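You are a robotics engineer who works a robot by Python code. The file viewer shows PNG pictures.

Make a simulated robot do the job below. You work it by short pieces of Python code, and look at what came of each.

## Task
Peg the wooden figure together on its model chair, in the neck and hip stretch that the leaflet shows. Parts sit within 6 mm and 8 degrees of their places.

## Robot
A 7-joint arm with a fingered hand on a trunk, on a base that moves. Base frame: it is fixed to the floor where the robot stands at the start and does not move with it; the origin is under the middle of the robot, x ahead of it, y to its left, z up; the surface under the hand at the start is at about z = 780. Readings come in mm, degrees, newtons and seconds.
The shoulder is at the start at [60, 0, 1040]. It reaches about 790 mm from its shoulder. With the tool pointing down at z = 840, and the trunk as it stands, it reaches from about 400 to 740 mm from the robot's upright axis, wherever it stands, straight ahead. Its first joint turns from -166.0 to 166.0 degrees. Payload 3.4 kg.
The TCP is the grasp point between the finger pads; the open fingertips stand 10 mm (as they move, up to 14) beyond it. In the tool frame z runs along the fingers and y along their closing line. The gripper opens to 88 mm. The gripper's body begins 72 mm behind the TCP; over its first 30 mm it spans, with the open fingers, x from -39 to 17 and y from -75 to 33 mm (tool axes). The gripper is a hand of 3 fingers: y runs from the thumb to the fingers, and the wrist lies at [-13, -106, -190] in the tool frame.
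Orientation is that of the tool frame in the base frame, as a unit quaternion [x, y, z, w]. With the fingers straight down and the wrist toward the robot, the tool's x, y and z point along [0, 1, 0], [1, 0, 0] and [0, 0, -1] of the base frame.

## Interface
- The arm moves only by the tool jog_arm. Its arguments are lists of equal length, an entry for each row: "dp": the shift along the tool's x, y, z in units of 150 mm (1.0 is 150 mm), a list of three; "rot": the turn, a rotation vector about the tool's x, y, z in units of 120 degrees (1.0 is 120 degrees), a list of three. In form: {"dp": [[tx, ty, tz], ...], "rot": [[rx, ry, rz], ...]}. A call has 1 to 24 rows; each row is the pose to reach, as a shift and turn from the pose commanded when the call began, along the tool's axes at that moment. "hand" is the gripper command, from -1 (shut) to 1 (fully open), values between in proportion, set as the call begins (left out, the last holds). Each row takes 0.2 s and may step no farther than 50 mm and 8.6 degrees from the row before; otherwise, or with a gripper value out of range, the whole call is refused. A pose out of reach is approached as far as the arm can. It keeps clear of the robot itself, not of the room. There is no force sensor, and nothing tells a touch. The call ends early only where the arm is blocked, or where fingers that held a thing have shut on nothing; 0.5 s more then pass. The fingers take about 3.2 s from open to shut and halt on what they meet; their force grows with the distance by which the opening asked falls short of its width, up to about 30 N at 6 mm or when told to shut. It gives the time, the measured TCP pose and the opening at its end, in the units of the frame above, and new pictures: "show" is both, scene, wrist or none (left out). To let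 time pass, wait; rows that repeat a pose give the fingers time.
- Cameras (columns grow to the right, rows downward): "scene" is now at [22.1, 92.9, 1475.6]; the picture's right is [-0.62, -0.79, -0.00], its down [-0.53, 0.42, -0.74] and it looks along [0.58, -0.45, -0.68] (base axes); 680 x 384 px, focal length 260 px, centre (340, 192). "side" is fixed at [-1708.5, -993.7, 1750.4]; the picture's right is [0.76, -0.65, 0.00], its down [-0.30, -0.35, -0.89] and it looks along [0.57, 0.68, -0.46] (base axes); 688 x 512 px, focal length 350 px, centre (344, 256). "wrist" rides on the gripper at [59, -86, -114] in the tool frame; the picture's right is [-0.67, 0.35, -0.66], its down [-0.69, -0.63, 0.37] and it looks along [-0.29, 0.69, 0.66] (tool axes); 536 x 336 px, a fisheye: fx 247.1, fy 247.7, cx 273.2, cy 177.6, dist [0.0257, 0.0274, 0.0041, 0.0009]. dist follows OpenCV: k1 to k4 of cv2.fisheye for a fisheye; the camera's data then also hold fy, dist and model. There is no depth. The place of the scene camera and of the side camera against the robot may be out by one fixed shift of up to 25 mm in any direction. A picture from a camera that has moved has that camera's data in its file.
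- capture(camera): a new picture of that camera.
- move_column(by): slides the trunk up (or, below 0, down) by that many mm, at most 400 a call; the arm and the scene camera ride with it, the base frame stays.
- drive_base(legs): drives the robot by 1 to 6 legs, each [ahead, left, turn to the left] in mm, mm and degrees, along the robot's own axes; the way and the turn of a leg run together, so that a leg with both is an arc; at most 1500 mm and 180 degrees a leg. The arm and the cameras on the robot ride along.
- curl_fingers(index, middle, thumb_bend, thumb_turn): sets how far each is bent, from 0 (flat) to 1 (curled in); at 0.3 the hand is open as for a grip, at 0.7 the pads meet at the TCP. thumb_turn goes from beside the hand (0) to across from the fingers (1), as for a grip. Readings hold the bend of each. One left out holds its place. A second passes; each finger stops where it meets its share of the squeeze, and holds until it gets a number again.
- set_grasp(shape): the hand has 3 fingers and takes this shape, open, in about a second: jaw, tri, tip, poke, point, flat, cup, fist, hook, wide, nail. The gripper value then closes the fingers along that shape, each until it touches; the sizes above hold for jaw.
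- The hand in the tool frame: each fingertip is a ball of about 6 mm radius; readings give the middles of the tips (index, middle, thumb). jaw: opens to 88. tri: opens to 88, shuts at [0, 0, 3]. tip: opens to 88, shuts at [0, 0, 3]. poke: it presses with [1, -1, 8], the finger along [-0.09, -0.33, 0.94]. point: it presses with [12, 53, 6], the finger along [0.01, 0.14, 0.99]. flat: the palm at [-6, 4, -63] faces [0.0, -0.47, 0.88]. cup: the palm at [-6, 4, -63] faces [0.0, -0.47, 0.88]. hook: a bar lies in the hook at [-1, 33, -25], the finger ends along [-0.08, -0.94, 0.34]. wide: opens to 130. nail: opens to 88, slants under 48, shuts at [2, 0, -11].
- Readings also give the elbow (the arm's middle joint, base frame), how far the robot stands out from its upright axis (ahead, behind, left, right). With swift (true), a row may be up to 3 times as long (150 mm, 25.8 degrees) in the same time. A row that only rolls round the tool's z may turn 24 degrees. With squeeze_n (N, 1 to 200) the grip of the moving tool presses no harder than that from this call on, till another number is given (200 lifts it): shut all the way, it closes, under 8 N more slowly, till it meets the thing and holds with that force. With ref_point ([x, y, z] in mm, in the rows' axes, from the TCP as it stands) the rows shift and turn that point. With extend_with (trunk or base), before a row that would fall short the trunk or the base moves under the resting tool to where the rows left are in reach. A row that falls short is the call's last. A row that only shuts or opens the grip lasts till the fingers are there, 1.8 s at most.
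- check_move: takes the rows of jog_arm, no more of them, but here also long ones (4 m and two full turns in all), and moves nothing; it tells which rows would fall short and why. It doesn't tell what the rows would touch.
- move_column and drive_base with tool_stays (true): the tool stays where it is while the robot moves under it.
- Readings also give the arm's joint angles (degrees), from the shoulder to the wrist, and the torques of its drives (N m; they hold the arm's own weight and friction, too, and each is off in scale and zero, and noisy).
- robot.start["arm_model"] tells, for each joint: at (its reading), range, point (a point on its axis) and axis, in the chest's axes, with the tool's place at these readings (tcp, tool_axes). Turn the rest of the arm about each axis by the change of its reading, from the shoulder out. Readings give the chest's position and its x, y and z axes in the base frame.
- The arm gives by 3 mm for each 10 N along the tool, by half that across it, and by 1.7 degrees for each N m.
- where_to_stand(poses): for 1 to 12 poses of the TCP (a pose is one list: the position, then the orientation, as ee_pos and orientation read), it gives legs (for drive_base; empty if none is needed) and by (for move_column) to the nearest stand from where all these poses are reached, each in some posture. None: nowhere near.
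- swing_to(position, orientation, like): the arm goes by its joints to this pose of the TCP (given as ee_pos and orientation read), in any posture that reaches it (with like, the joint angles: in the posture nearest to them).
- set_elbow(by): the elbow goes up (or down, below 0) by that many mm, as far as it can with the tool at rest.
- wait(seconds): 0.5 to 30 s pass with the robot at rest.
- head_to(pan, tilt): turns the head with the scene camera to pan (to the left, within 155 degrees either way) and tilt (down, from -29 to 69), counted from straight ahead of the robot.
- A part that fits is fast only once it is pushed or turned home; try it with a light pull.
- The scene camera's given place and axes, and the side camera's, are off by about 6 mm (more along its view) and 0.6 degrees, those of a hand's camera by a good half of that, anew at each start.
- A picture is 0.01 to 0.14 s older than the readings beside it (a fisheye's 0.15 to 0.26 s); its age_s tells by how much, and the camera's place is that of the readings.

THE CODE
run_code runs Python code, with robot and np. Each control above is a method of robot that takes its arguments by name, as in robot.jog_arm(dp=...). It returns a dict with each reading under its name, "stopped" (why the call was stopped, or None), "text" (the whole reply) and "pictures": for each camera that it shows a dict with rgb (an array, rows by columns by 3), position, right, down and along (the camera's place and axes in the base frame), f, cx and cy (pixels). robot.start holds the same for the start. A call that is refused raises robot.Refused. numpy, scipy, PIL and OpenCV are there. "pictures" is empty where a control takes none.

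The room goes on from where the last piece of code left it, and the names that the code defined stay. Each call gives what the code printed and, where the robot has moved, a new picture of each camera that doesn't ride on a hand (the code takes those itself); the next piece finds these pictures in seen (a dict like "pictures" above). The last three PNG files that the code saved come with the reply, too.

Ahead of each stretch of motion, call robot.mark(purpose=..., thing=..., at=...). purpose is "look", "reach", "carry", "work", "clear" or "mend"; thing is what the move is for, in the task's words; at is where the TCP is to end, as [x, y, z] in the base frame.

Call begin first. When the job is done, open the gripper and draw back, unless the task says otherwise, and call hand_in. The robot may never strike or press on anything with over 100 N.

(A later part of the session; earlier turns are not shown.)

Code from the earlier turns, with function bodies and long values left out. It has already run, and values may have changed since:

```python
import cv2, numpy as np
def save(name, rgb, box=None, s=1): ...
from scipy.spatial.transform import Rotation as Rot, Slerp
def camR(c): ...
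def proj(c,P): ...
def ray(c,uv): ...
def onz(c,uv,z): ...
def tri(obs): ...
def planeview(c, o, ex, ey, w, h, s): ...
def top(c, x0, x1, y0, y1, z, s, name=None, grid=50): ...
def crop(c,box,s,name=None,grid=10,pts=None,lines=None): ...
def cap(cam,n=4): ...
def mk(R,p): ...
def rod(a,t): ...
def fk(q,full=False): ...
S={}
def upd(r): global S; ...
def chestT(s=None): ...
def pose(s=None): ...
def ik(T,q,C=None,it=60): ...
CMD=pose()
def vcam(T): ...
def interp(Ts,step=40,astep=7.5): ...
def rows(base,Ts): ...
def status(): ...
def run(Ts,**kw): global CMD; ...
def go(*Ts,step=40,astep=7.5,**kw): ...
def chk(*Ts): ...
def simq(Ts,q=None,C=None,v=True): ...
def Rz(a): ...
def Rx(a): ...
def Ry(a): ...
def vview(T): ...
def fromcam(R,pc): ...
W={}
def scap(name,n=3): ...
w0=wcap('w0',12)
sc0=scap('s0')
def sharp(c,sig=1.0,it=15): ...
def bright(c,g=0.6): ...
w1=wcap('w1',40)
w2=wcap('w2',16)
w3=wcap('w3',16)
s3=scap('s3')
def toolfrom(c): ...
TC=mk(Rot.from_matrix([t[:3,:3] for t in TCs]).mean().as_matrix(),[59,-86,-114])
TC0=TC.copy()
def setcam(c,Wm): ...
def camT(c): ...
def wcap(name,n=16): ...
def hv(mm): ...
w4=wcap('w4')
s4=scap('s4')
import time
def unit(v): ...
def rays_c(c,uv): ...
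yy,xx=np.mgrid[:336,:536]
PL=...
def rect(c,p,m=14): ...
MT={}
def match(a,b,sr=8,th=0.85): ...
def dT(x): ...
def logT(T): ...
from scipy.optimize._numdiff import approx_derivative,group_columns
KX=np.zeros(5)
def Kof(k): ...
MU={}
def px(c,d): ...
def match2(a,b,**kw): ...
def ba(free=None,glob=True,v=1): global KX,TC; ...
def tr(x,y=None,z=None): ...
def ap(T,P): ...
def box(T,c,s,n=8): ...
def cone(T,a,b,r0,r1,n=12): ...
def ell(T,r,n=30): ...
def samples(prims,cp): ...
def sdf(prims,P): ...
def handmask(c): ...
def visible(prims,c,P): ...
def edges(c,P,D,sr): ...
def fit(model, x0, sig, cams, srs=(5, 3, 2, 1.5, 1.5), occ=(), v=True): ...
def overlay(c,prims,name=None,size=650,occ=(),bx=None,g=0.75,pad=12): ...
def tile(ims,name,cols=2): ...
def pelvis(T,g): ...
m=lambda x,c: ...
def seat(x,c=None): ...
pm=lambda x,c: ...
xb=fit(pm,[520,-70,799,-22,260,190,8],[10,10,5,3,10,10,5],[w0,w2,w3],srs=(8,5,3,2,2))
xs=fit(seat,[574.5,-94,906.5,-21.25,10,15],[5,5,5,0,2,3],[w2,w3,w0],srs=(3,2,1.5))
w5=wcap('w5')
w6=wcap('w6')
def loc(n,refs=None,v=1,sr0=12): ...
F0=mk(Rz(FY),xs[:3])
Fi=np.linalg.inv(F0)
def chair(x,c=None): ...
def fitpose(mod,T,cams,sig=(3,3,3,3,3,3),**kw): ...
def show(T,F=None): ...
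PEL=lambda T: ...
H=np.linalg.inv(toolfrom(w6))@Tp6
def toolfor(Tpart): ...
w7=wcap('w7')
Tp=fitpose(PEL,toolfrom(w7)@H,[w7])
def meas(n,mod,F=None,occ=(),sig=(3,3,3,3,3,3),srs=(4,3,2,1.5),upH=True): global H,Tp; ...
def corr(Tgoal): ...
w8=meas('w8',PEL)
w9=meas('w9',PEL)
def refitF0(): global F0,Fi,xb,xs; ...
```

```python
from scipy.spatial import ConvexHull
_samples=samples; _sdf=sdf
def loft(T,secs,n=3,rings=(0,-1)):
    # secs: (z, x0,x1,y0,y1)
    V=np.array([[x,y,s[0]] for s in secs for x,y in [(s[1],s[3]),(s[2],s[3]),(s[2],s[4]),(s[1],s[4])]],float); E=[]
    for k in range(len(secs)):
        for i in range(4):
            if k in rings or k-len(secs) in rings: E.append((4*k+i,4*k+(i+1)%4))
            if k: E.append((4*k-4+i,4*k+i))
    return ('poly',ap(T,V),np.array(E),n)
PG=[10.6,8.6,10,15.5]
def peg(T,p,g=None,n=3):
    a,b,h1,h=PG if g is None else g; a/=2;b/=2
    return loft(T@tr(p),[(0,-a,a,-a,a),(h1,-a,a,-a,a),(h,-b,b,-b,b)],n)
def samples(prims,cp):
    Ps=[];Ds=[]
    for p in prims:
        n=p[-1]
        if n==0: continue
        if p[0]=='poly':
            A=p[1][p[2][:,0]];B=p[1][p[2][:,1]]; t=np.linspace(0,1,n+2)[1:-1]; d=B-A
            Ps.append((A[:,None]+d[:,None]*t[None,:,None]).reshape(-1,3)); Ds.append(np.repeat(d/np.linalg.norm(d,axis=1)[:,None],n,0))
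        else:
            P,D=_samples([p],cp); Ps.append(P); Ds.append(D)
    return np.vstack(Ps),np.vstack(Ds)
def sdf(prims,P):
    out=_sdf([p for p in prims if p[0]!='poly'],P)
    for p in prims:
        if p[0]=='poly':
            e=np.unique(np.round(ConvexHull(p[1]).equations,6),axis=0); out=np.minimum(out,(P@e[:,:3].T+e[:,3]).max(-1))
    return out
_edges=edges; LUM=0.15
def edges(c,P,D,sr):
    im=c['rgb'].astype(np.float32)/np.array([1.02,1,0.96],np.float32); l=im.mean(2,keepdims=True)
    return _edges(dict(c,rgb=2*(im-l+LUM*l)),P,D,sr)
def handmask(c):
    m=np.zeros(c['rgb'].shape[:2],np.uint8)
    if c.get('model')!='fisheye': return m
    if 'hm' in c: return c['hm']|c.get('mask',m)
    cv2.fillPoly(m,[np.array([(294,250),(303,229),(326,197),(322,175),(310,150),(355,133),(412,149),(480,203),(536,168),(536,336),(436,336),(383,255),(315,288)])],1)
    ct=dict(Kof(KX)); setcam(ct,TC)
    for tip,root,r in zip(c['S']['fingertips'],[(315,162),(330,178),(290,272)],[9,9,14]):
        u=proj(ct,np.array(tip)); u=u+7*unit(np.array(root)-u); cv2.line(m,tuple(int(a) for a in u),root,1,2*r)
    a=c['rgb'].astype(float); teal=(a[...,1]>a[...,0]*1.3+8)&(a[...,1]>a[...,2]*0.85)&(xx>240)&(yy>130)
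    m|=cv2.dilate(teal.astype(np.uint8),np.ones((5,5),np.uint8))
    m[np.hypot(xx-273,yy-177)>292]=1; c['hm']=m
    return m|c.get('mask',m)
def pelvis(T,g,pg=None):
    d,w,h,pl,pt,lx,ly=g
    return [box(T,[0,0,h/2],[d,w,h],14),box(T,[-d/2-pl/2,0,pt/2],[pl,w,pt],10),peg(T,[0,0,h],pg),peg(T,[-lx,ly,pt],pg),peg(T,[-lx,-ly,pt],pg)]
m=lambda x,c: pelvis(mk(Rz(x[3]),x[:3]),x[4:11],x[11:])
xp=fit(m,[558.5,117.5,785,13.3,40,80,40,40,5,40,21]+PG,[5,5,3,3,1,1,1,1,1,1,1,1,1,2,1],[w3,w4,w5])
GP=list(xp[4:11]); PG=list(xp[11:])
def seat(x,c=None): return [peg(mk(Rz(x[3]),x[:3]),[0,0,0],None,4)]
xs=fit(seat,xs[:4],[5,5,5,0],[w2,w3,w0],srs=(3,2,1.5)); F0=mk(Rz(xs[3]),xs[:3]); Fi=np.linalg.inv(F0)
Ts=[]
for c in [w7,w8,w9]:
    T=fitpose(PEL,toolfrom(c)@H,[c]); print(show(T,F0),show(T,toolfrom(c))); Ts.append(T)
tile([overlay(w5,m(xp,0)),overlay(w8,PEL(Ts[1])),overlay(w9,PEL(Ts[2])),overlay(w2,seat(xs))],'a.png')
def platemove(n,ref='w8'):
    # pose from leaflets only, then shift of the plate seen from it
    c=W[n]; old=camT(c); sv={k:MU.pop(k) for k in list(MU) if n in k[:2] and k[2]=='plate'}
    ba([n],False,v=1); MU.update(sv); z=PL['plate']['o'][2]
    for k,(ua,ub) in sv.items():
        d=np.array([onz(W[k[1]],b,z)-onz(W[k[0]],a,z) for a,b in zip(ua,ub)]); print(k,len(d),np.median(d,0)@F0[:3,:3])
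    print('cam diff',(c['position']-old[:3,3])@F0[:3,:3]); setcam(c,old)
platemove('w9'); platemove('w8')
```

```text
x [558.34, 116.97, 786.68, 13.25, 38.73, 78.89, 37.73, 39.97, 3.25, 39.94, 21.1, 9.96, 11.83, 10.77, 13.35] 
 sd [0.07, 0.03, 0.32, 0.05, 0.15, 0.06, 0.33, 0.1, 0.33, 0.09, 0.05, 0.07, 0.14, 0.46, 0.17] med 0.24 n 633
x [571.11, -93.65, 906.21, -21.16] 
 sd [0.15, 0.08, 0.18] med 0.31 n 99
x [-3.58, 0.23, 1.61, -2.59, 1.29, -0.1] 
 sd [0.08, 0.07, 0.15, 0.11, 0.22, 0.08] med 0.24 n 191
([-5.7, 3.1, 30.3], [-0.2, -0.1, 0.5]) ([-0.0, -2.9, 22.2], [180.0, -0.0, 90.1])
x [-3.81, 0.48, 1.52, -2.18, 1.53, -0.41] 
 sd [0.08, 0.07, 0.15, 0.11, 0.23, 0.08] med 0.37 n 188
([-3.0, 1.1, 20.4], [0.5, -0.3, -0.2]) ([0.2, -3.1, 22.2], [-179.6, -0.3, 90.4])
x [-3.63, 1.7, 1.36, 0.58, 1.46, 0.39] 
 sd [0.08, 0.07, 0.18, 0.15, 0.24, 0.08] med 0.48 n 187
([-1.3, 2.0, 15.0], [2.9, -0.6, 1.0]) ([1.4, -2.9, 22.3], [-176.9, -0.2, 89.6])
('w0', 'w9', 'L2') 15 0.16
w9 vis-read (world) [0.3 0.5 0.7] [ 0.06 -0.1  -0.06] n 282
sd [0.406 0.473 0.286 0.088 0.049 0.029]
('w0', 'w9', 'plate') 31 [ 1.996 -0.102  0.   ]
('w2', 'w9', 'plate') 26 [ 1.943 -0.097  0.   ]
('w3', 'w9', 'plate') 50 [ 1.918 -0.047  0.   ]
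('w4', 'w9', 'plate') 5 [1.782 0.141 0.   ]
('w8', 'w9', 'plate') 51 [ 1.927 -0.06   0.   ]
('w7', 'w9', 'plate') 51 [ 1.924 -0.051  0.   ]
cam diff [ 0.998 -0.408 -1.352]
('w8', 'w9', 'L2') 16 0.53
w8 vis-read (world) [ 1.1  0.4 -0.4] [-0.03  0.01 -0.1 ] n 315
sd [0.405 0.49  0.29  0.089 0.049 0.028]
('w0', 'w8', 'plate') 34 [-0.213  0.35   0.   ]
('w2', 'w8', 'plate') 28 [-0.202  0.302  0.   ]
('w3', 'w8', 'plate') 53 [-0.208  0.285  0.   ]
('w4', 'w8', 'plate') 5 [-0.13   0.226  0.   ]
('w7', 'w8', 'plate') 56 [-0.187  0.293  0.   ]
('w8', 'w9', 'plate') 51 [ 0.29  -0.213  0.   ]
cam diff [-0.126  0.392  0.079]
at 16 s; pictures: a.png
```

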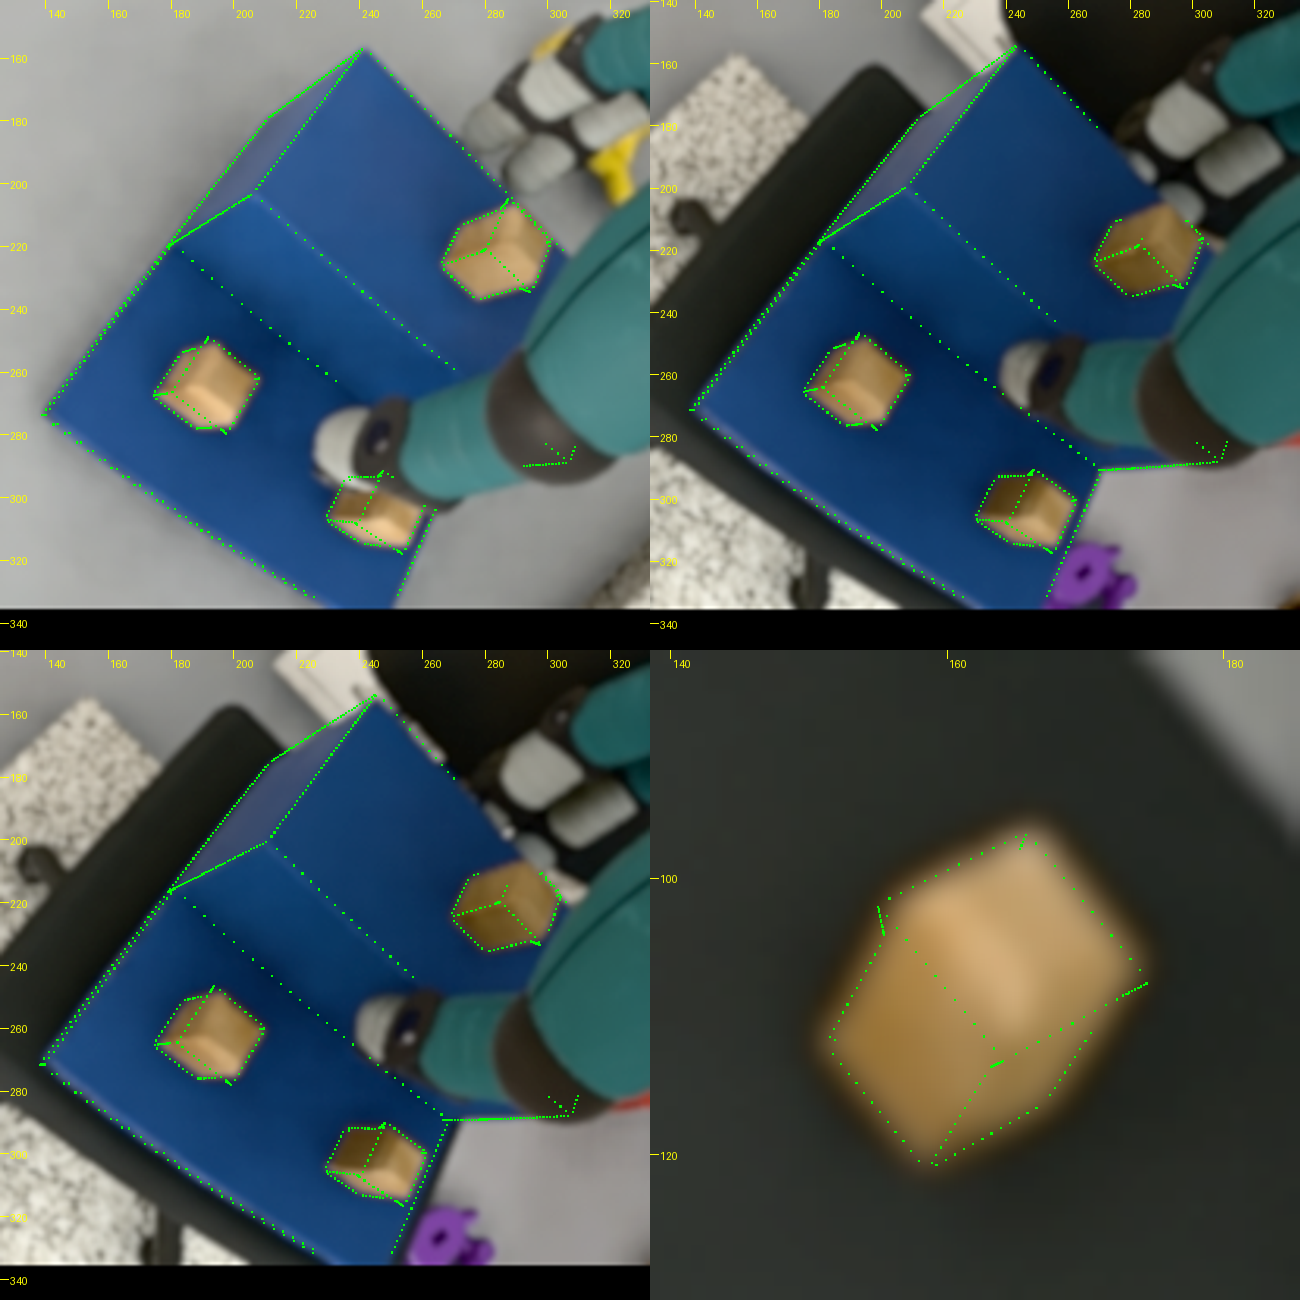

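```python
GAM=2.2; LUM=0.3
def edges(c,P,D,sr):
    key=(GAM,LUM)
    if c.get('ek')!=key or c.get('eid') is not c['rgb']:
        im=(c['rgb'].astype(np.float32)/255/np.array([1.02,1,0.96],np.float32))**GAM*255; l=im.mean(2,keepdims=True); c['eim']=(3 if GAM>1.5 else 2)*(im-l+LUM*l); c['ek']=key; c['eid']=c['rgb']
    return _edges(dict(c,rgb=c['eim']),P,D,sr)
def peg(T,p,g=None,n=3):
    a,h=PG if g is None else g
    return box(T,np.array(p)+[0,0,h/2],[a,a,h],n)
PG=[10.2,15]
for GAM,LUM in [(1,1),(1,0.3),(2.2,1),(2.2,0.3)]:
    print(GAM,LUM)
    xp=fit(m,[558.5,117.5,785,13.3,40,80,40,40,5,40,21]+PG,[5,5,3,3,1,1,1,1,0,1,1,1,1],[w3,w4,w5])
    md=lambda T:pelvis(T,xp[4:11],xp[11:])
    T5=mk(Rz(xp[3]),xp[:3]); print('single',show(fitpose(md,T5,[w5],v=False),T5),show(fitpose(md,T5,[w6],v=False),T5))
    for c,T in zip([w7,w8,w9],Ts): print(show(fitpose(md,T,[c],v=False),F0))
```

```text
1 1
x [558.52, 116.87, 785.15, 13.23, 39.47, 79.04, 38.81, 39.65, 5.0, 39.87, 20.97, 10.01, 14.8] 
 sd [0.06, 0.03, 0.12, 0.05, 0.11, 0.06, 0.13, 0.08, 0.08, 0.05, 0.05, 0.12] med 0.24 n 706
single ([0.1, -0.0, 0.2], [-0.2, -0.4, -0.0]) ([0.6, -0.1, 0.3], [0.0, -0.1, -0.6])
([-5.1, 2.7, 28.4], [-0.3, -0.3, 0.1])
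([-2.4, 0.7, 18.5], [0.4, -0.7, -0.5])
([-0.7, 1.5, 13.3], [2.4, -1.8, 1.0])
1 0.3
x [558.43, 116.96, 785.24, 13.23, 38.84, 78.86, 39.05, 39.74, 5.0, 39.88, 20.94, 10.05, 14.73] 
 sd [0.07, 0.03, 0.12, 0.05, 0.15, 0.06, 0.15, 0.1, 0.08, 0.05, 0.05, 0.14] med 0.21 n 631
single ([0.1, -0.0, 0.1], [-0.2, -0.3, -0.0]) ([0.5, -0.2, 0.2], [-0.1, 0.2, -0.7])
([-5.4, 2.9, 28.6], [-0.3, -0.2, 0.3])
([-2.7, 0.8, 18.7], [0.4, -0.5, -0.4])
([-1.0, 1.6, 13.3], [2.5, -0.8, 0.7])
2.2 1
x [558.58, 116.9, 785.36, 13.34, 38.41, 79.5, 39.66, 40.91, 5.0, 39.9, 21.02, 9.42, 13.48] 
 sd [0.07, 0.03, 0.13, 0.04, 0.1, 0.06, 0.14, 0.08, 0.08, 0.05, 0.05, 0.12] med 0.29 n 699
single ([0.0, 0.0, -0.2], [0.1, 0.1, 0.1]) ([0.2, -0.1, 0.1], [0.2, 0.4, -0.8])
([-4.8, 2.0, 28.3], [-1.1, -1.0, -0.1])
([-2.1, -0.1, 18.3], [-0.5, -1.2, -0.8])
([-0.1, 0.8, 13.0], [1.9, -2.1, 0.5])
2.2 0.3
x [558.61, 116.86, 785.63, 13.16, 38.67, 79.92, 39.42, 40.55, 5.0, 39.91, 20.93, 9.33, 13.38] 
 sd [0.07, 0.03, 0.13, 0.05, 0.12, 0.06, 0.15, 0.09, 0.08, 0.05, 0.05, 0.13] med 0.3 n 665
single ([0.2, -0.1, -0.4], [0.1, 0.1, 0.0]) ([0.5, -0.2, -0.1], [0.2, 0.2, -0.8])
([-4.7, 1.8, 27.8], [-0.9, -0.7, -0.1])
([-1.9, -0.2, 18.0], [-0.3, -1.1, -0.8])
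([-0.0, 0.6, 13.6], [1.7, -2.4, 0.4])
at 16 s; pictures: none, as the robot has not moved
```

```python
GAM,LUM=1,0.5
for k in list(MU):
    if 'w9' in k[:2] or 'w8' in k[:2]: MU.pop(k)
W.pop('w9'); W.pop('w8')
TC0[:3,3]=[59,-81.5,-114]
ba(v=1)
xp=fit(m,[560.5,117.5,785,13.3,40,80,40,40,5,40,21]+PG,[5,5,3,3,1,1,1,1,0,1,1,1,1],[w3,w4,w5]); GP=list(xp[4:11]); PG=list(xp[11:])
xb=fit(pm,xb,[10,10,5,3,10,10,0],[w0,w2,w3],srs=(4,3,2))
p=tri([(w3,(292,220)),(w2,(162.3,108.3))])[0]
xs=fit(seat,[p[0],p[1],p[2]-7.5,xb[3]],[5,5,5,0],[w2,w3,w0],srs=(3,2,1.5)); F00=mk(Rz(xs[3]),xs[:3]); F0=F00.copy(); print(ap(np.linalg.inv(F0),xb[:3]))
KEY=['w0','w1','w2','w3','w4','w7']; V={}; PO=np.zeros(3)
def POT(o): return F00@mk(Rz(o[2]),[o[0],o[1],0])@np.linalg.inv(F00)
_rect=rect; RC={}
def rect(c,p,m=14):
    pn=[k for k in PL if PL[k] is p][0]
    for k in KEY:
        if W[k] is c:
            if (k,pn) not in RC: RC[k,pn]=_rect(c,p)
            return RC[k,pn]
    if pn=='plate':
        d=dict(c); setcam(d,np.linalg.inv(POT(c['po']))@camT(c)); c=d
    return _rect(c,p)
def wcap(name,n=16):
    robot.capture(camera='wrist'); time.sleep(0.6)
    c=cap('wrist',n); c['T']=pose(); c['cmd']=CMD.copy(); c['S']={k:v for k,v in S.items() if k!='pictures'}; c['raw']=camT(c); setcam(c,c['T']@TC); c['name']=name; c.update(Kof(KX)); V[name]=c; return c
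def loc(n,v=1,ps=2.0):
    global PO,F0,Fi
    c=V[n]; c.update(Kof(KX)); c['po']=PO.copy(); W['_']=c; po0=PO.copy()
    for sr in(12,4):
        obs={pn:[[],[],[]] for pn in PL}
        for k in KEY:
            match(k,'_',sr=sr)
            for pn,p in PL.items():
                if (k,'_',pn) in MT:
                    da,db=MT.pop((k,'_',pn)); A=camT(W[k]); nn=np.cross(p['ex'],p['ey']); d=da@A[:3,:3].T; ta=((p['o']-A[:3,3])@nn)/(d@nn)
                    obs[pn][0].append(A[:3,3]+d*ta[:,None]); obs[pn][1].append(db); obs[pn][2].append(ta)
        obs={pn:[np.concatenate(a) for a in o] for pn,o in obs.items() if o[0]}; B0=camT(c); wt={}; med={}
        both='plate' in obs and len(obs['plate'][0])>25 and sum(len(o[0]) for pn,o in obs.items() if pn!='plate')>25
        def f(x,rew=0):
            B=B0@dT(x); r=[]
            for pn,(P,db,ta) in obs.items():
                if pn=='plate': P=ap(POT(x[6:]),P)
                X=(P-B[:3,3])@B[:3,:3]; tb=np.linalg.norm(X,axis=1); e=(X/tb[:,None]-db)*247/np.sqrt(1+(ta/tb)**2)[:,None]; s=np.linalg.norm(e,axis=1)
                if rew: wt[pn]=1/np.sqrt(1+(s/max(rew,1.5*np.median(s)))**2); med[pn]=(len(s),round(float(np.median(s)),2))
                r.append((e*wt[pn][:,None]).ravel()/0.3)
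            r.append(logT(np.linalg.inv(c['T'])@B@np.linalg.inv(TC))/np.array([2,2,2,.3,.3,.3])); r.append((x[6:]-po0)/np.array([1,1,.4])/(ps if both else 1e-3))
            return np.concatenate(r)
        x=np.r_[np.zeros(6),c['po']]
        for it in range(10):
            r=f(x,0.15); J=approx_derivative(f,x,method='2-point',abs_step=1e-5,f0=r); x-=np.linalg.solve(J.T@J,J.T@r)
        setcam(c,B0@dT(x)); c['po']=x[6:].copy()
    W.pop('_'); sd=np.sqrt(np.diag(np.linalg.inv(J.T@J))); c['sdp']=sd; c['obs']=obs
    PO=c['po'].copy(); F0=POT(PO)@F00; Fi=np.linalg.inv(F0); c['F']=F0.copy()
    print('loc',n,med,'plate',np.round(PO,2),'sd',np.round(sd[:3],2),np.round(sd[6:],2),'vis-read',np.round(toolfrom(c)[:3,3]-c['T'][:3,3],1))
V['w8']=w8; V['w9']=w9
for n,T in zip(['w8','w9'],Ts[1:]):
    loc(n); c=V[n]; Tp=fitpose(PEL,tr(2,0,-1)@T,[c],v=False); print(show(Tp,F0),show(Tp,toolfrom(c)))
H=np.linalg.inv(toolfrom(w9))@Tp
tile([crop(bright(c,.5),(230,110,370,250),4.6) for c in [w6,w7,w8,w9]],'a.png')
```

```text
('w0', 'w7', 'L2') 18 0.16
w0 vis-read (world) [-0.4  0.3  0.4] [ 0.04  0.09 -0.21] n 630
w1 vis-read (world) [-2.2  1.4  0.3] [0.1  0.45 0.25] n 163
w2 vis-read (world) [ 1.8 -4.3 -0.7] [-0.24 -0.46 -0.32] n 422
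w3 vis-read (world) [-0.1  0.  -0.3] [ 0.04  0.03 -0.02] n 485
w4 vis-read (world) [-0.4  0.3 -0.6] [ 0.01 -0.04 -0.01] n 417
w5 vis-read (world) [-0.1  0.2  0.9] [ 0.    0.04 -0.01] n 467
w6 vis-read (world) [-0.2  0.1 -0.1] [ 0.03 -0.03  0.04] n 468
w7 vis-read (world) [1.5 1.9 0.1] [ 0.06 -0.    0.34] n 306
TC [  58.683  -80.829 -115.825] [ 1.643 -0.873 -0.648 -0.045 -0.013 -0.358] sd [2.335 2.006 2.472 0.181 0.156 0.147] plate z 800.0537159490793 K [ 0.069 -0.124  0.516 -0.287 -0.098] [0.661 0.163 0.798 0.735 0.129]
x [561.83, 117.2, 784.99, 13.1, 39.22, 79.3, 39.12, 39.89, 5.0, 40.07, 21.03, 10.05, 14.93] 
 sd [0.07, 0.03, 0.12, 0.05, 0.14, 0.06, 0.14, 0.09, 0.08, 0.05, 0.05, 0.13] med 0.2 n 665
x [520.78, -73.3, 799.36, -21.29, 260.7, 189.97, 0.6] 
 sd [0.07, 0.04, 0.13, 0.02, 0.16, 0.08] med 0.31 n 748
x [574.27, -94.21, 906.34, -21.29] 
 sd [0.15, 0.08, 0.18] med 0.21 n 90
[ -57.44     0.057 -106.985]
loc w8 {'plate': (174, 0.04), 'L1': (197, 0.03), 'L2': (53, 0.05)} plate [ 0.04 -0.03  0.02] sd [0.34 0.4  0.19] [0.19 0.28 0.07] vis-read [ 1.5  0.8 -0.1]
([-2.4, 0.5, 18.5], [0.4, -0.5, -0.6]) ([-0.6, 0.6, 24.4], [-179.8, -0.0, 90.9])
loc w9 {'plate': (167, 0.05), 'L1': (170, 0.03), 'L2': (45, 0.06)} plate [ 0.07 -0.08  0.03] sd [0.36 0.43 0.21] [0.2  0.31 0.08] vis-read [0.7 1.1 1.3]
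([0.9, 1.1, 12.3], [2.6, -1.0, 0.6]) ([0.5, 0.9, 24.5], [-177.2, 0.1, 90.1])
at 16 s; pictures: a.png
```

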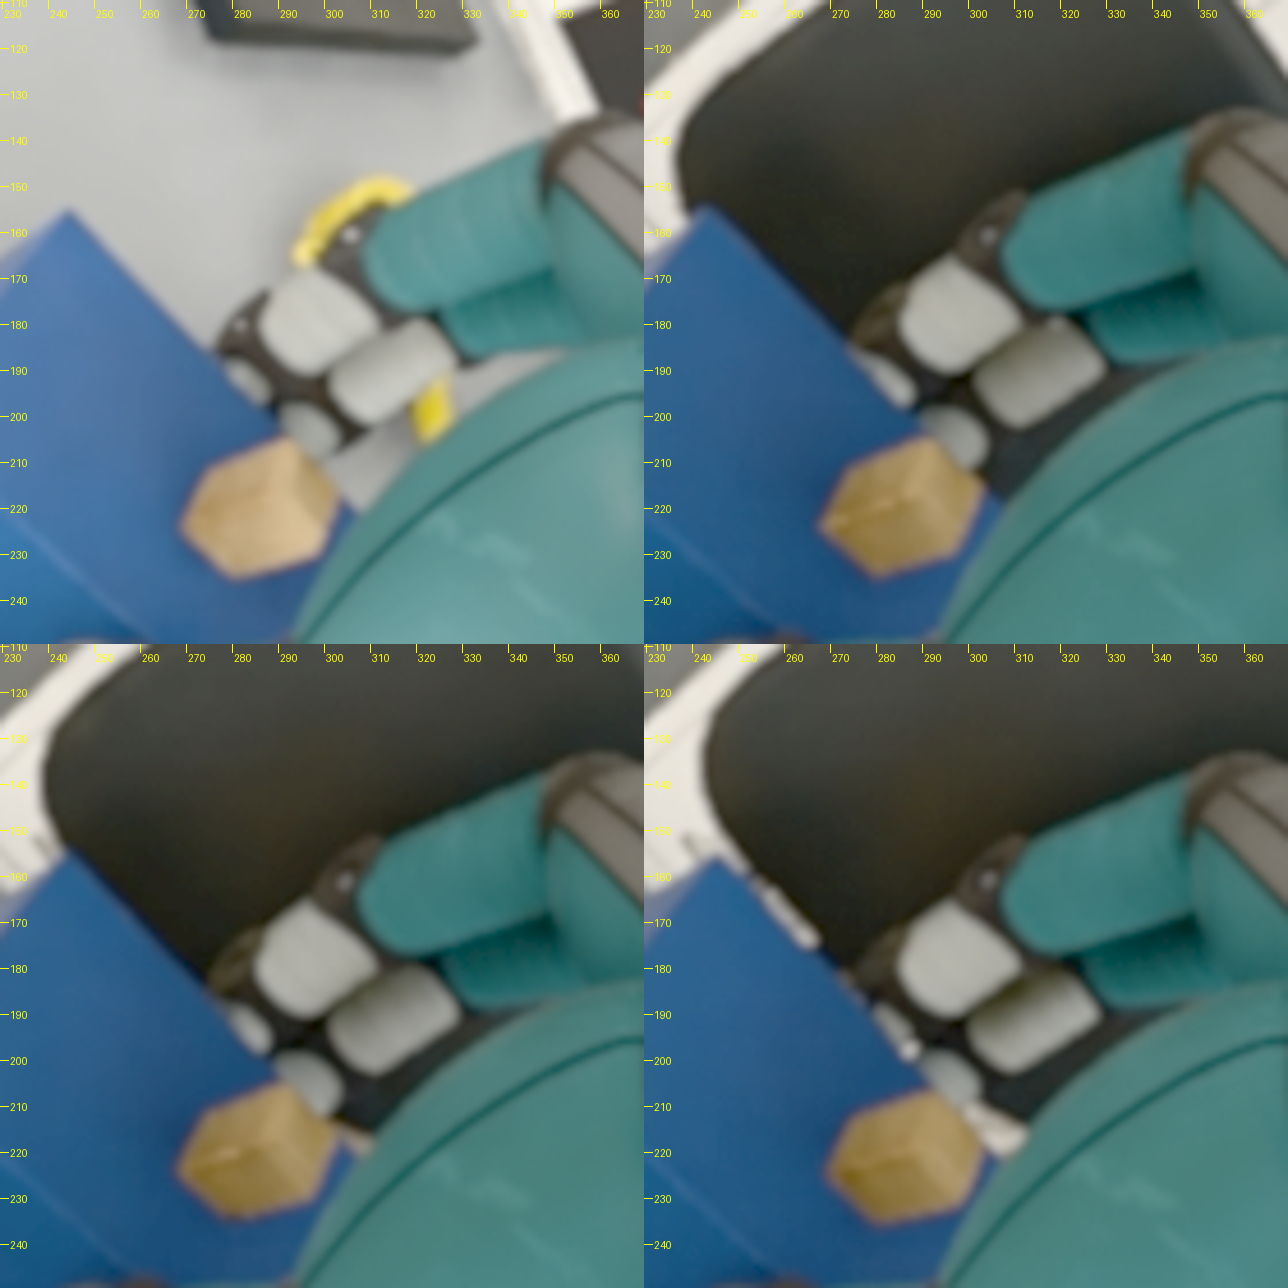

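```python
_match=match
def match(a,b,**kw):
    r=_match(a,b,**kw); k=(a,b,'plate'); c=W[b]
    if k in MT and 'po' in c:
        da,db=MT[k]; B=camT(c); d=db@B[:3,:3].T; P=B[:3,3]+d*((PL['plate']['o'][2]-B[2,3])/d[:,2])[:,None]
        X=(ap(POT(c['po']),P)-B[:3,3])@B[:3,:3]; MT[k]=(da,X/np.linalg.norm(X,axis=1)[:,None])
    return r
PO=np.zeros(3)
for n,T in zip(['w8','w9'],Ts[1:]):
    loc(n); c=V[n]; Tp=fitpose(PEL,tr(2,0,-1)@T,[c],v=False); print(show(Tp,F0),show(Tp,toolfrom(c)),show(toolfrom(c),F0))
H=np.linalg.inv(toolfrom(w9))@Tp
s9=scap('s9')
a=s3['rgb'].astype(int); b=s9['rgb'].astype(int)
tile([crop(s9,(235,200,335,300),6),crop(np.clip(128+3*(b-sc0['rgb'].astype(int)),0,255).astype(np.uint8),(235,200,335,300),6)],'a.png')
```

```text
loc w8 {'plate': (174, 0.04), 'L1': (196, 0.03), 'L2': (53, 0.05)} plate [ 0.07 -0.03  0.06] sd [0.34 0.4  0.19] [0.19 0.28 0.07] vis-read [ 1.5  0.8 -0.1]
([-2.4, 0.5, 18.4], [0.4, -0.5, -0.6]) ([-0.6, 0.6, 24.4], [-179.8, -0.0, 90.9]) ([-3.2, 1.0, 42.8], [179.5, -0.2, 90.3])
loc w9 {'plate': (165, 0.04), 'L1': (170, 0.03), 'L2': (45, 0.06)} plate [2.13 0.08 0.25] sd [0.36 0.43 0.21] [0.2  0.31 0.08] vis-read [0.7 1.1 1.3]
([-1.2, 0.9, 12.3], [2.6, -1.0, 0.4]) ([0.5, 0.9, 24.5], [-177.2, 0.1, 90.1]) ([-2.4, 0.4, 36.8], [179.1, 0.2, 90.4])
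at 16 s; pictures: a.png
```

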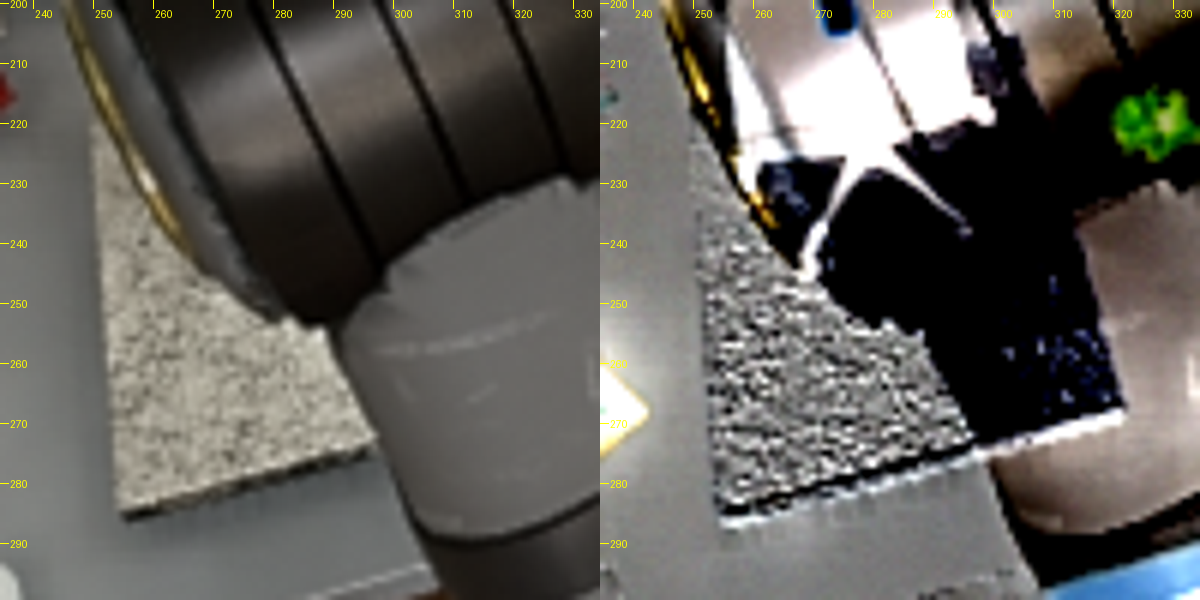

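```python
def inF(dp=(0,0,0),rot=(0,0,0),about=None,T=None):
    T=CMD if T is None else T; R=F0[:3,:3]; a=T[:3,3] if about is None else np.array(about,float)
    Q=Rot.from_rotvec(R@np.radians(rot)).as_matrix(); return mk(Q@T[:3,:3],a+Q@(T[:3,3]-a)+R@np.array(dp,float))
robot.mark(purpose='work',thing='hips onto the seat peg',at=(CMD[:3,3]-[0,0,10]).tolist())
A=inF((0,-0.3,0),(-2,0,0),Tp[:3,3],inF(rot=(0,-2.5,0)))
go(A,inF((0,0,-6),T=A),step=2,astep=1.5)
c=meas('w10',PEL)
```

```text
t 17.7 pos [573.2, -94.5, 934.3] gap 28.1 err(world) [ 0.4 -0.4  0.7] roterr(world) [ 0.23 -0.22 -0.2 ] q [-13.6, 25.2, -26.4, 101.2, 2.9, 17.4, 10.3] stopped None
loc w10 {'plate': (157, 0.04), 'L1': (125, 0.03), 'L2': (36, 0.06)} plate [ 2.1  -0.02  0.26] sd [0.39 0.49 0.23] [0.21 0.36 0.09] vis-read [1.6 1.3 1.4]
x [-0.89, -0.22, 0.25, -1.07, 1.15, 0.74] 
 sd [0.08, 0.07, 0.17, 0.11, 0.23, 0.07] med 0.38 n 184
PART in goal frame ([-0.8, 0.7, 5.1], [-0.2, -1.6, 1.5]) in hand ([0.3, -0.0, 24.3], [-178.3, -1.0, 89.3]) vis-cmd [1.6 1.6 2.1] nm 0 tq [1.03, -6.09, -1.28, -6.82, 0.02, -0.51, -0.04]
at 18 s; pictures: scene, side
```

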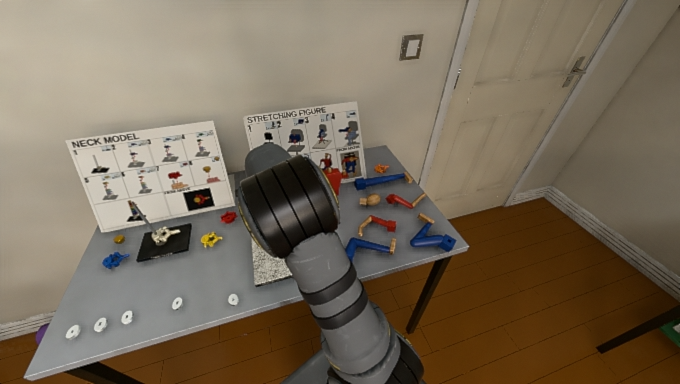

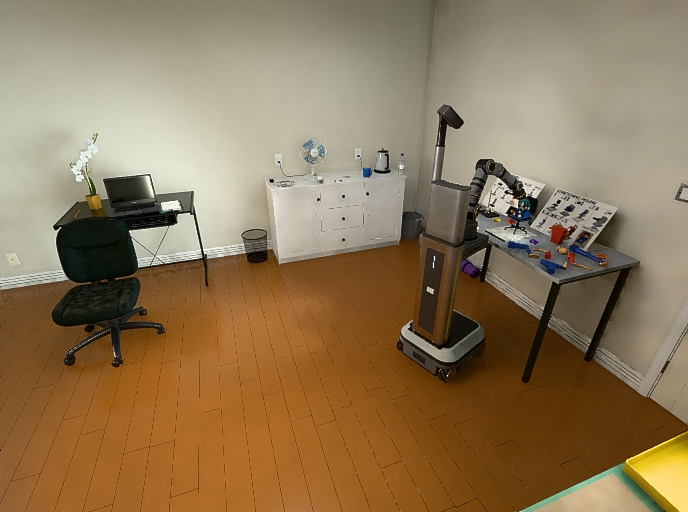

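```python
def force(s,s0):
    F,P,A=fk(s['joint angles'],True); J=np.cross(A,F[:3,3]-P)/1000; d=np.array(s['joint torques'])-np.array(s0['joint torques']); w=np.array([1,1,1,1,2,2,2.])
    return np.round(-np.linalg.lstsq(J*w[:,None],d*w,rcond=None)[0]@F0[:3,:3],1)
go(inF((0,0,-12)),step=2.5)
c=meas('w11',PEL); print(force(S,w8['S']),S['fingertips'])
overlay(c,PEL(Tp),'a.png',800)
```

```text
t 19.0 pos [574.3, -92.7, 931.5] gap 28.3 err(world) [1.5 1.4 9.9] roterr(world) [-0.15 -0.48 -0.36] q [-14.0, 26.0, -26.8, 101.5, 2.8, 16.0, 10.9] stopped None
loc w11 {'plate': (154, 0.05), 'L1': (95, 0.03), 'L2': (25, 0.07)} plate [2.04 0.03 0.24] sd [0.41 0.53 0.24] [0.23 0.39 0.09] vis-read [ 0.8 -0.8 -1. ]
x [-0.9, 0.3, 1.75, 0.93, 2.77, 0.29] 
 sd [0.09, 0.06, 0.17, 0.13, 0.23, 0.07] med 0.32 n 164
PART in goal frame ([-1.2, 0.7, 1.7], [0.5, 0.8, 1.6]) in hand ([0.5, -0.9, 22.5], [-177.3, -3.8, 88.9]) vis-cmd [2.  1.4 9. ] nm 0 tq [-0.2, -0.94, 0.35, 2.15, -0.03, 0.96, -0.07]
[ 7.7 -0.3 14. ] [[4.5, 22.9, 2.5], [-7.9, 22.8, 3.5], [-0.6, -23.3, 2.1]]
at 19 s; pictures: scene, side, a.png
```

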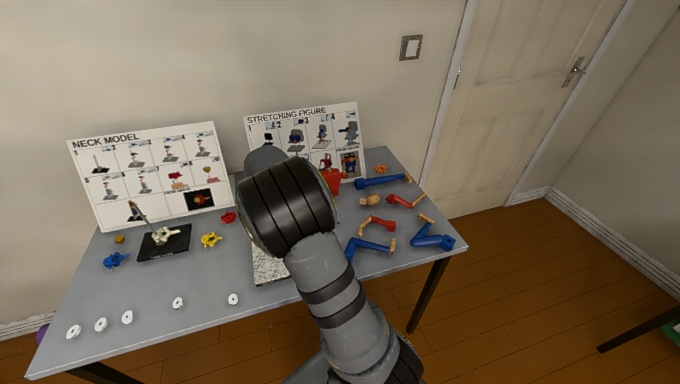

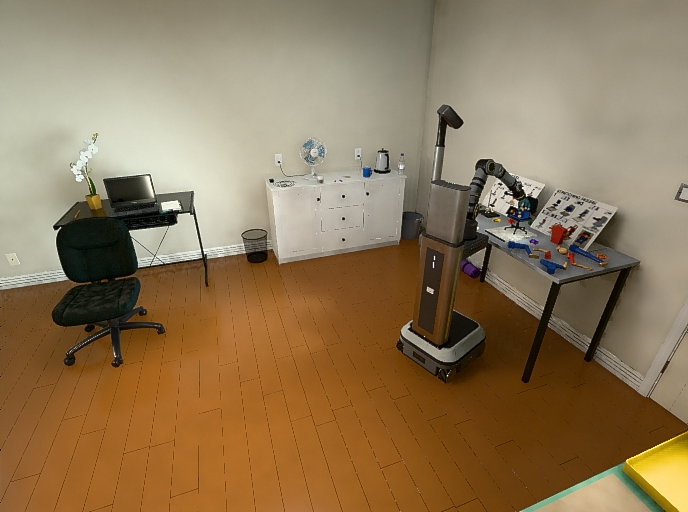

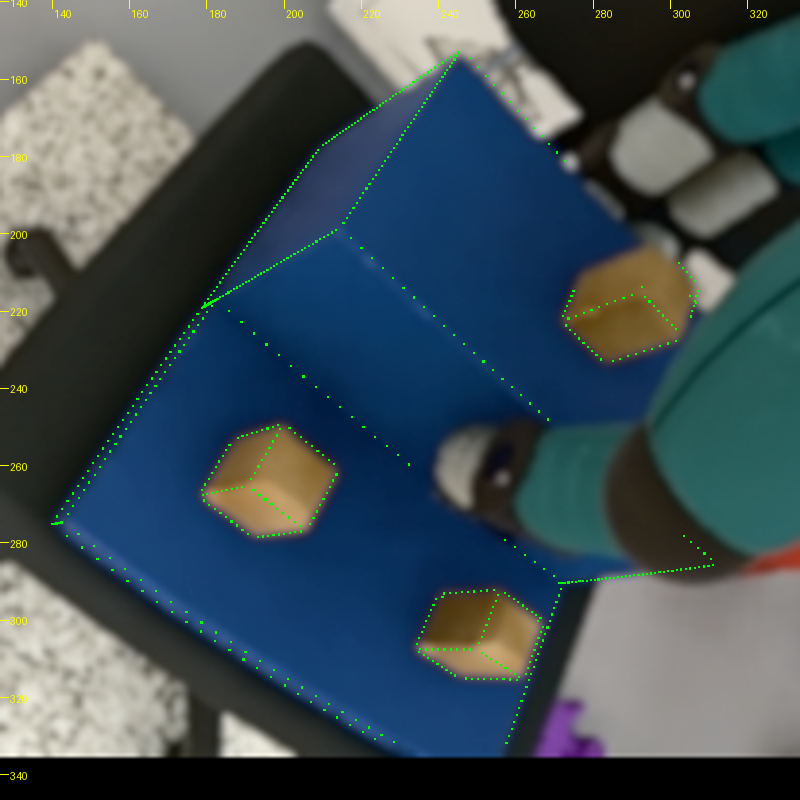

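```python
go(inF((0,0,11.5)),step=3)
c=meas('w12',PEL); print(force(S,w8['S']),S['fingertips'],show(toolfrom(c),F0),show(toolfrom(V['w11']),F0))
```

```text
t 20.3 pos [573.8, -93.9, 931.3] gap 28.2 err(world) [ 1.   0.2 -1.8] roterr(world) [-0.2   0.19 -0.12] q [-13.7, 25.4, -26.6, 101.4, 2.6, 17.2, 10.4] stopped None
loc w12 {'plate': (161, 0.04), 'L1': (123, 0.04), 'L2': (23, 0.07)} plate [2.1  0.05 0.27] sd [0.39 0.51 0.23] [0.22 0.37 0.09] vis-read [ 0.8 -0.2 -0.2]
x [0.66, 0.81, -0.65, 0.06, -1.01, -1.33] 
 sd [0.09, 0.06, 0.16, 0.11, 0.23, 0.07] med 0.35 n 185
PART in goal frame ([-1.1, 0.7, 1.6], [0.4, 0.4, 0.4]) in hand ([1.4, -0.3, 23.1], [-177.3, -2.9, 90.3]) vis-cmd [ 1.7  0.6 -2. ] nm 0 tq [1.39, -7.85, -1.79, -7.8, -0.01, -0.15, -0.05]
[ 5.1  1.  -2.6] [[4.5, 22.9, 2.5], [-8.0, 22.7, 4.8], [1.2, -22.6, 2.5]] ([-1.8, 0.2, 24.7], [177.5, 2.2, 90.7]) ([-1.6, 0.9, 24.2], [177.0, 2.1, 90.5])
at 20 s; pictures: scene, side
```

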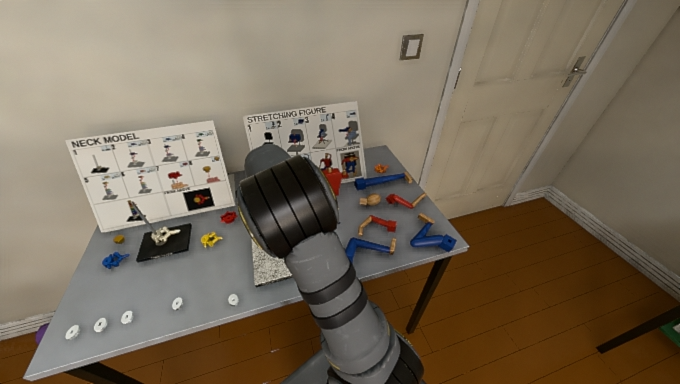

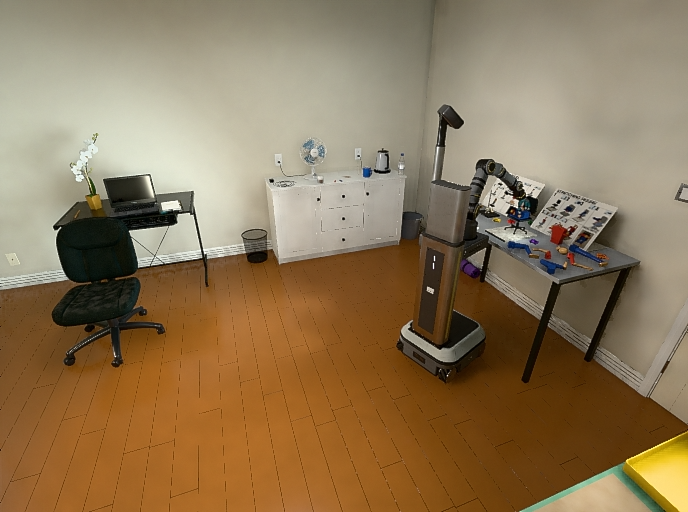

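```python
go(inF((0,0,2.5)),step=3)
c=meas('w13',PEL); print(force(S,w8['S']),S['fingertips'],show(toolfrom(c),F0))
```

```text
t 20.9 pos [573.3, -94.4, 933.5] gap 28.1 err(world) [ 0.5 -0.3 -2.1] roterr(world) [-0.03  0.16 -0.28] q [-13.9, 25.2, -26.8, 101.3, 2.5, 17.6, 10.6] stopped None
loc w13 {'plate': (161, 0.04), 'L1': (123, 0.03), 'L2': (23, 0.06)} plate [2.1  0.01 0.27] sd [0.39 0.52 0.23] [0.22 0.38 0.09] vis-read [ 1.2  0.3 -1.3]
x [0.23, 0.02, -0.51, -0.04, -0.74, -0.42] 
 sd [0.09, 0.06, 0.16, 0.11, 0.23, 0.07] med 0.33 n 185
PART in goal frame ([-1.0, 0.7, 2.2], [0.4, -0.3, -0.0]) in hand ([1.4, -0.1, 23.7], [-177.4, -2.1, 90.7]) vis-cmd [ 1.6  0.6 -3.4] nm 0 tq [-0.19, -8.92, -1.94, -9.89, 0.01, -0.53, 0.01]
[ 4.  -0.8 -5.2] [[4.5, 22.9, 2.5], [-8.0, 22.7, 4.8], [1.2, -22.6, 2.5]] ([-1.9, 0.2, 25.9], [177.6, 2.3, 90.6])
at 21 s; pictures: scene, side
```

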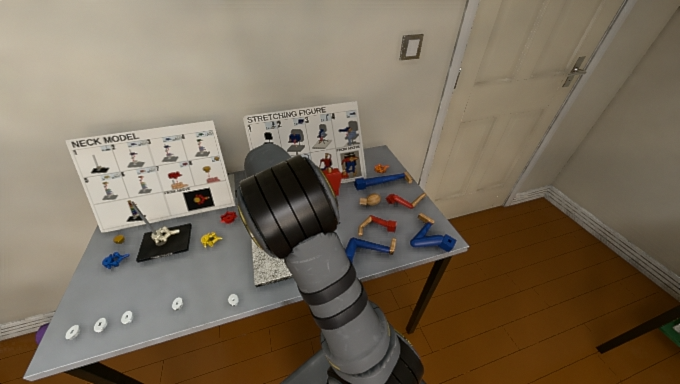

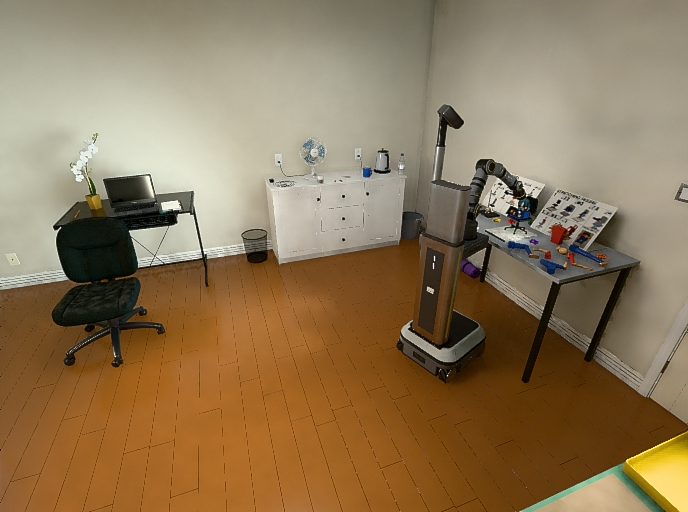

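```python
go(inF((0,0,3)),step=3)
c=meas('w14',PEL); print(force(S,w8['S']),S['fingertips'],show(toolfrom(c),F0))
```

```text
t 21.4 pos [573.4, -95.4, 937.0] gap 27.6 err(world) [ 0.6 -1.3 -1.6] roterr(world) [-0.03  0.16 -0.28] q [-13.8, 25.1, -26.8, 101.0, 2.5, 18.0, 10.6] stopped None
loc w14 {'plate': (161, 0.04), 'L1': (124, 0.02), 'L2': (26, 0.07)} plate [ 2.11 -0.03  0.27] sd [0.39 0.51 0.23] [0.22 0.37 0.09] vis-read [ 1.4  1.3 -2.3]
x [-0.21, 0.24, 0.33, -0.11, -0.03, -1.1] 
 sd [0.1, 0.06, 0.17, 0.11, 0.24, 0.07] med 0.39 n 191
PART in goal frame ([-1.0, 1.1, 5.1], [0.3, -0.3, -1.2]) in hand ([1.7, -0.3, 23.3], [-177.5, -2.1, 91.8]) vis-cmd [ 1.8  0.7 -3.8] nm 0 tq [0.19, -9.24, -2.22, -11.24, -0.01, -0.87, 0.0]
[ 1.6 -0.7 -5.7] [[4.5, 22.9, 2.5], [-8.4, 22.1, 3.7], [1.9, -22.7, 1.8]] ([-1.7, 0.3, 28.4], [177.6, 2.2, 90.6])
at 21 s; pictures: scene, side
```

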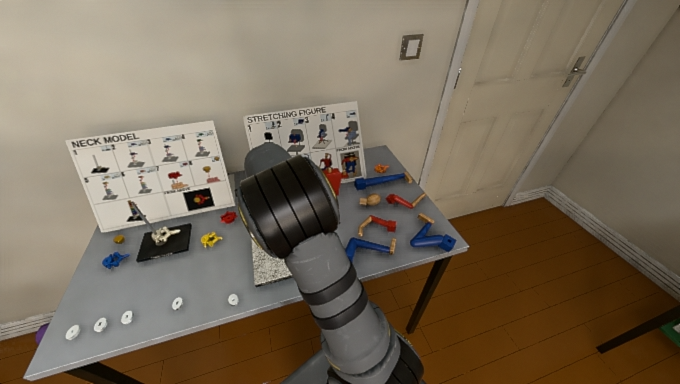

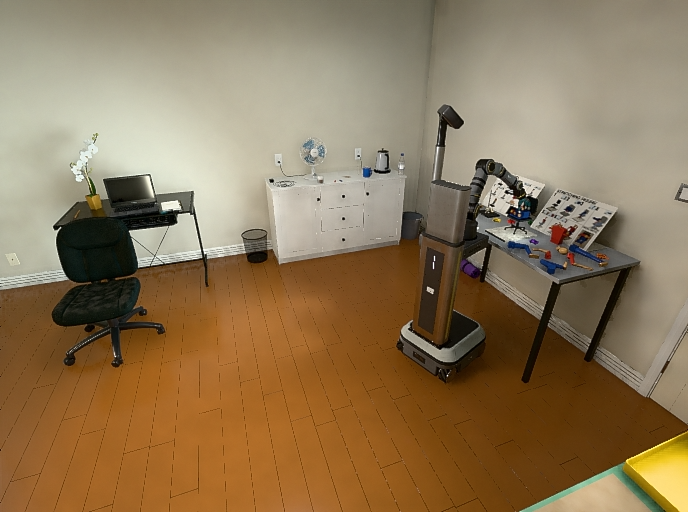

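```python
go(inF((0,0,11)),step=4)
c=meas('w15',PEL); print(force(S,w8['S']),S['fingertips'],show(toolfrom(c),F0))
```

```text
t 22.4 pos [572.7, -94.0, 949.0] gap 27.9 err(world) [-0.1  0.1 -0.6] roterr(world) [-0.04  0.16 -0.12] q [-14.6, 23.7, -27.4, 100.3, 1.8, 20.1, 10.9] stopped None
loc w15 {'plate': (170, 0.04), 'L1': (160, 0.03), 'L2': (43, 0.06)} plate [2.09 0.01 0.26] sd [0.38 0.48 0.23] [0.21 0.33 0.09] vis-read [ 1.9  0.7 -1.8]
x [-0.15, -0.09, -0.02, -0.39, 0.18, -0.41] 
 sd [0.09, 0.06, 0.14, 0.1, 0.22, 0.07] med 0.41 n 204
PART in goal frame ([-1.5, 1.7, 17.5], [-0.1, -0.2, -1.5]) in hand ([1.6, -0.4, 23.3], [-178.0, -2.3, 92.2]) vis-cmd [ 1.4  1.4 -2.4] nm 0 tq [0.49, -7.5, -1.41, -8.26, 0.02, -0.36, -0.05]
[ 3.4 -0.4 -1.5] [[4.7, 21.7, 2.9], [-8.3, 21.8, 3.6], [2.3, -24.8, 2.1]] ([-2.1, 1.0, 40.9], [177.5, 2.2, 90.7])
at 22 s; pictures: scene, side
```

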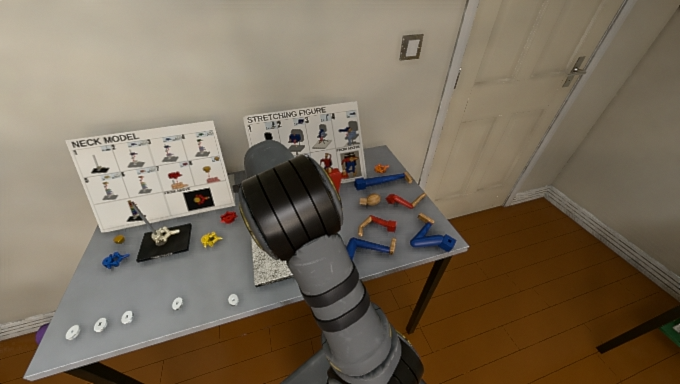

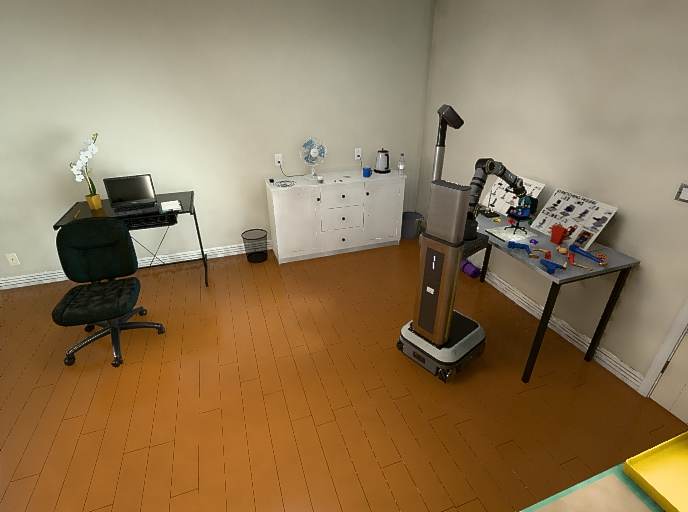

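```python
SF=S
A=inF((0.3,-0.8,-2),(0,-0.7,0.7),Tp[:3,3])
go(A,inF((0,0,-14),T=A),step=3)
c=meas('w16',PEL); print(force(S,SF),S['fingertips'],show(toolfrom(c),F0))
```

```text
t 24.0 pos [573.1, -94.9, 933.2] gap 27.9 err(world) [ 0.6 -0.  -0.4] roterr(world) [ 0.13 -0.07 -0.32] q [-13.1, 24.9, -25.9, 102.0, 2.9, 16.2, 9.6] stopped None
loc w16 {'plate': (157, 0.04), 'L1': (116, 0.03), 'L2': (36, 0.06)} plate [ 2.09 -0.    0.27] sd [0.4  0.51 0.23] [0.21 0.37 0.09] vis-read [1.6 1.1 1.5]
x [-0.08, -0.61, 0.03, -0.54, 0.3, 1.93] 
 sd [0.09, 0.06, 0.17, 0.11, 0.23, 0.07] med 0.3 n 186
PART in goal frame ([-1.0, 0.7, 5.1], [-0.4, -0.6, 0.9]) in hand ([1.0, -0.5, 23.3], [-178.4, -2.6, 90.3]) vis-cmd [1.7 1.8 1.2] nm 0 tq [0.45, -6.52, -1.76, -7.14, 0.0, -0.44, -0.02]
[-1.1  0.3  2.5] [[6.4, 23.4, 2.8], [-8.3, 23.3, 2.6], [0.9, -23.1, 2.0]] ([-1.8, 0.5, 28.4], [176.8, 2.0, 91.2])
at 24 s; pictures: scene, side
```

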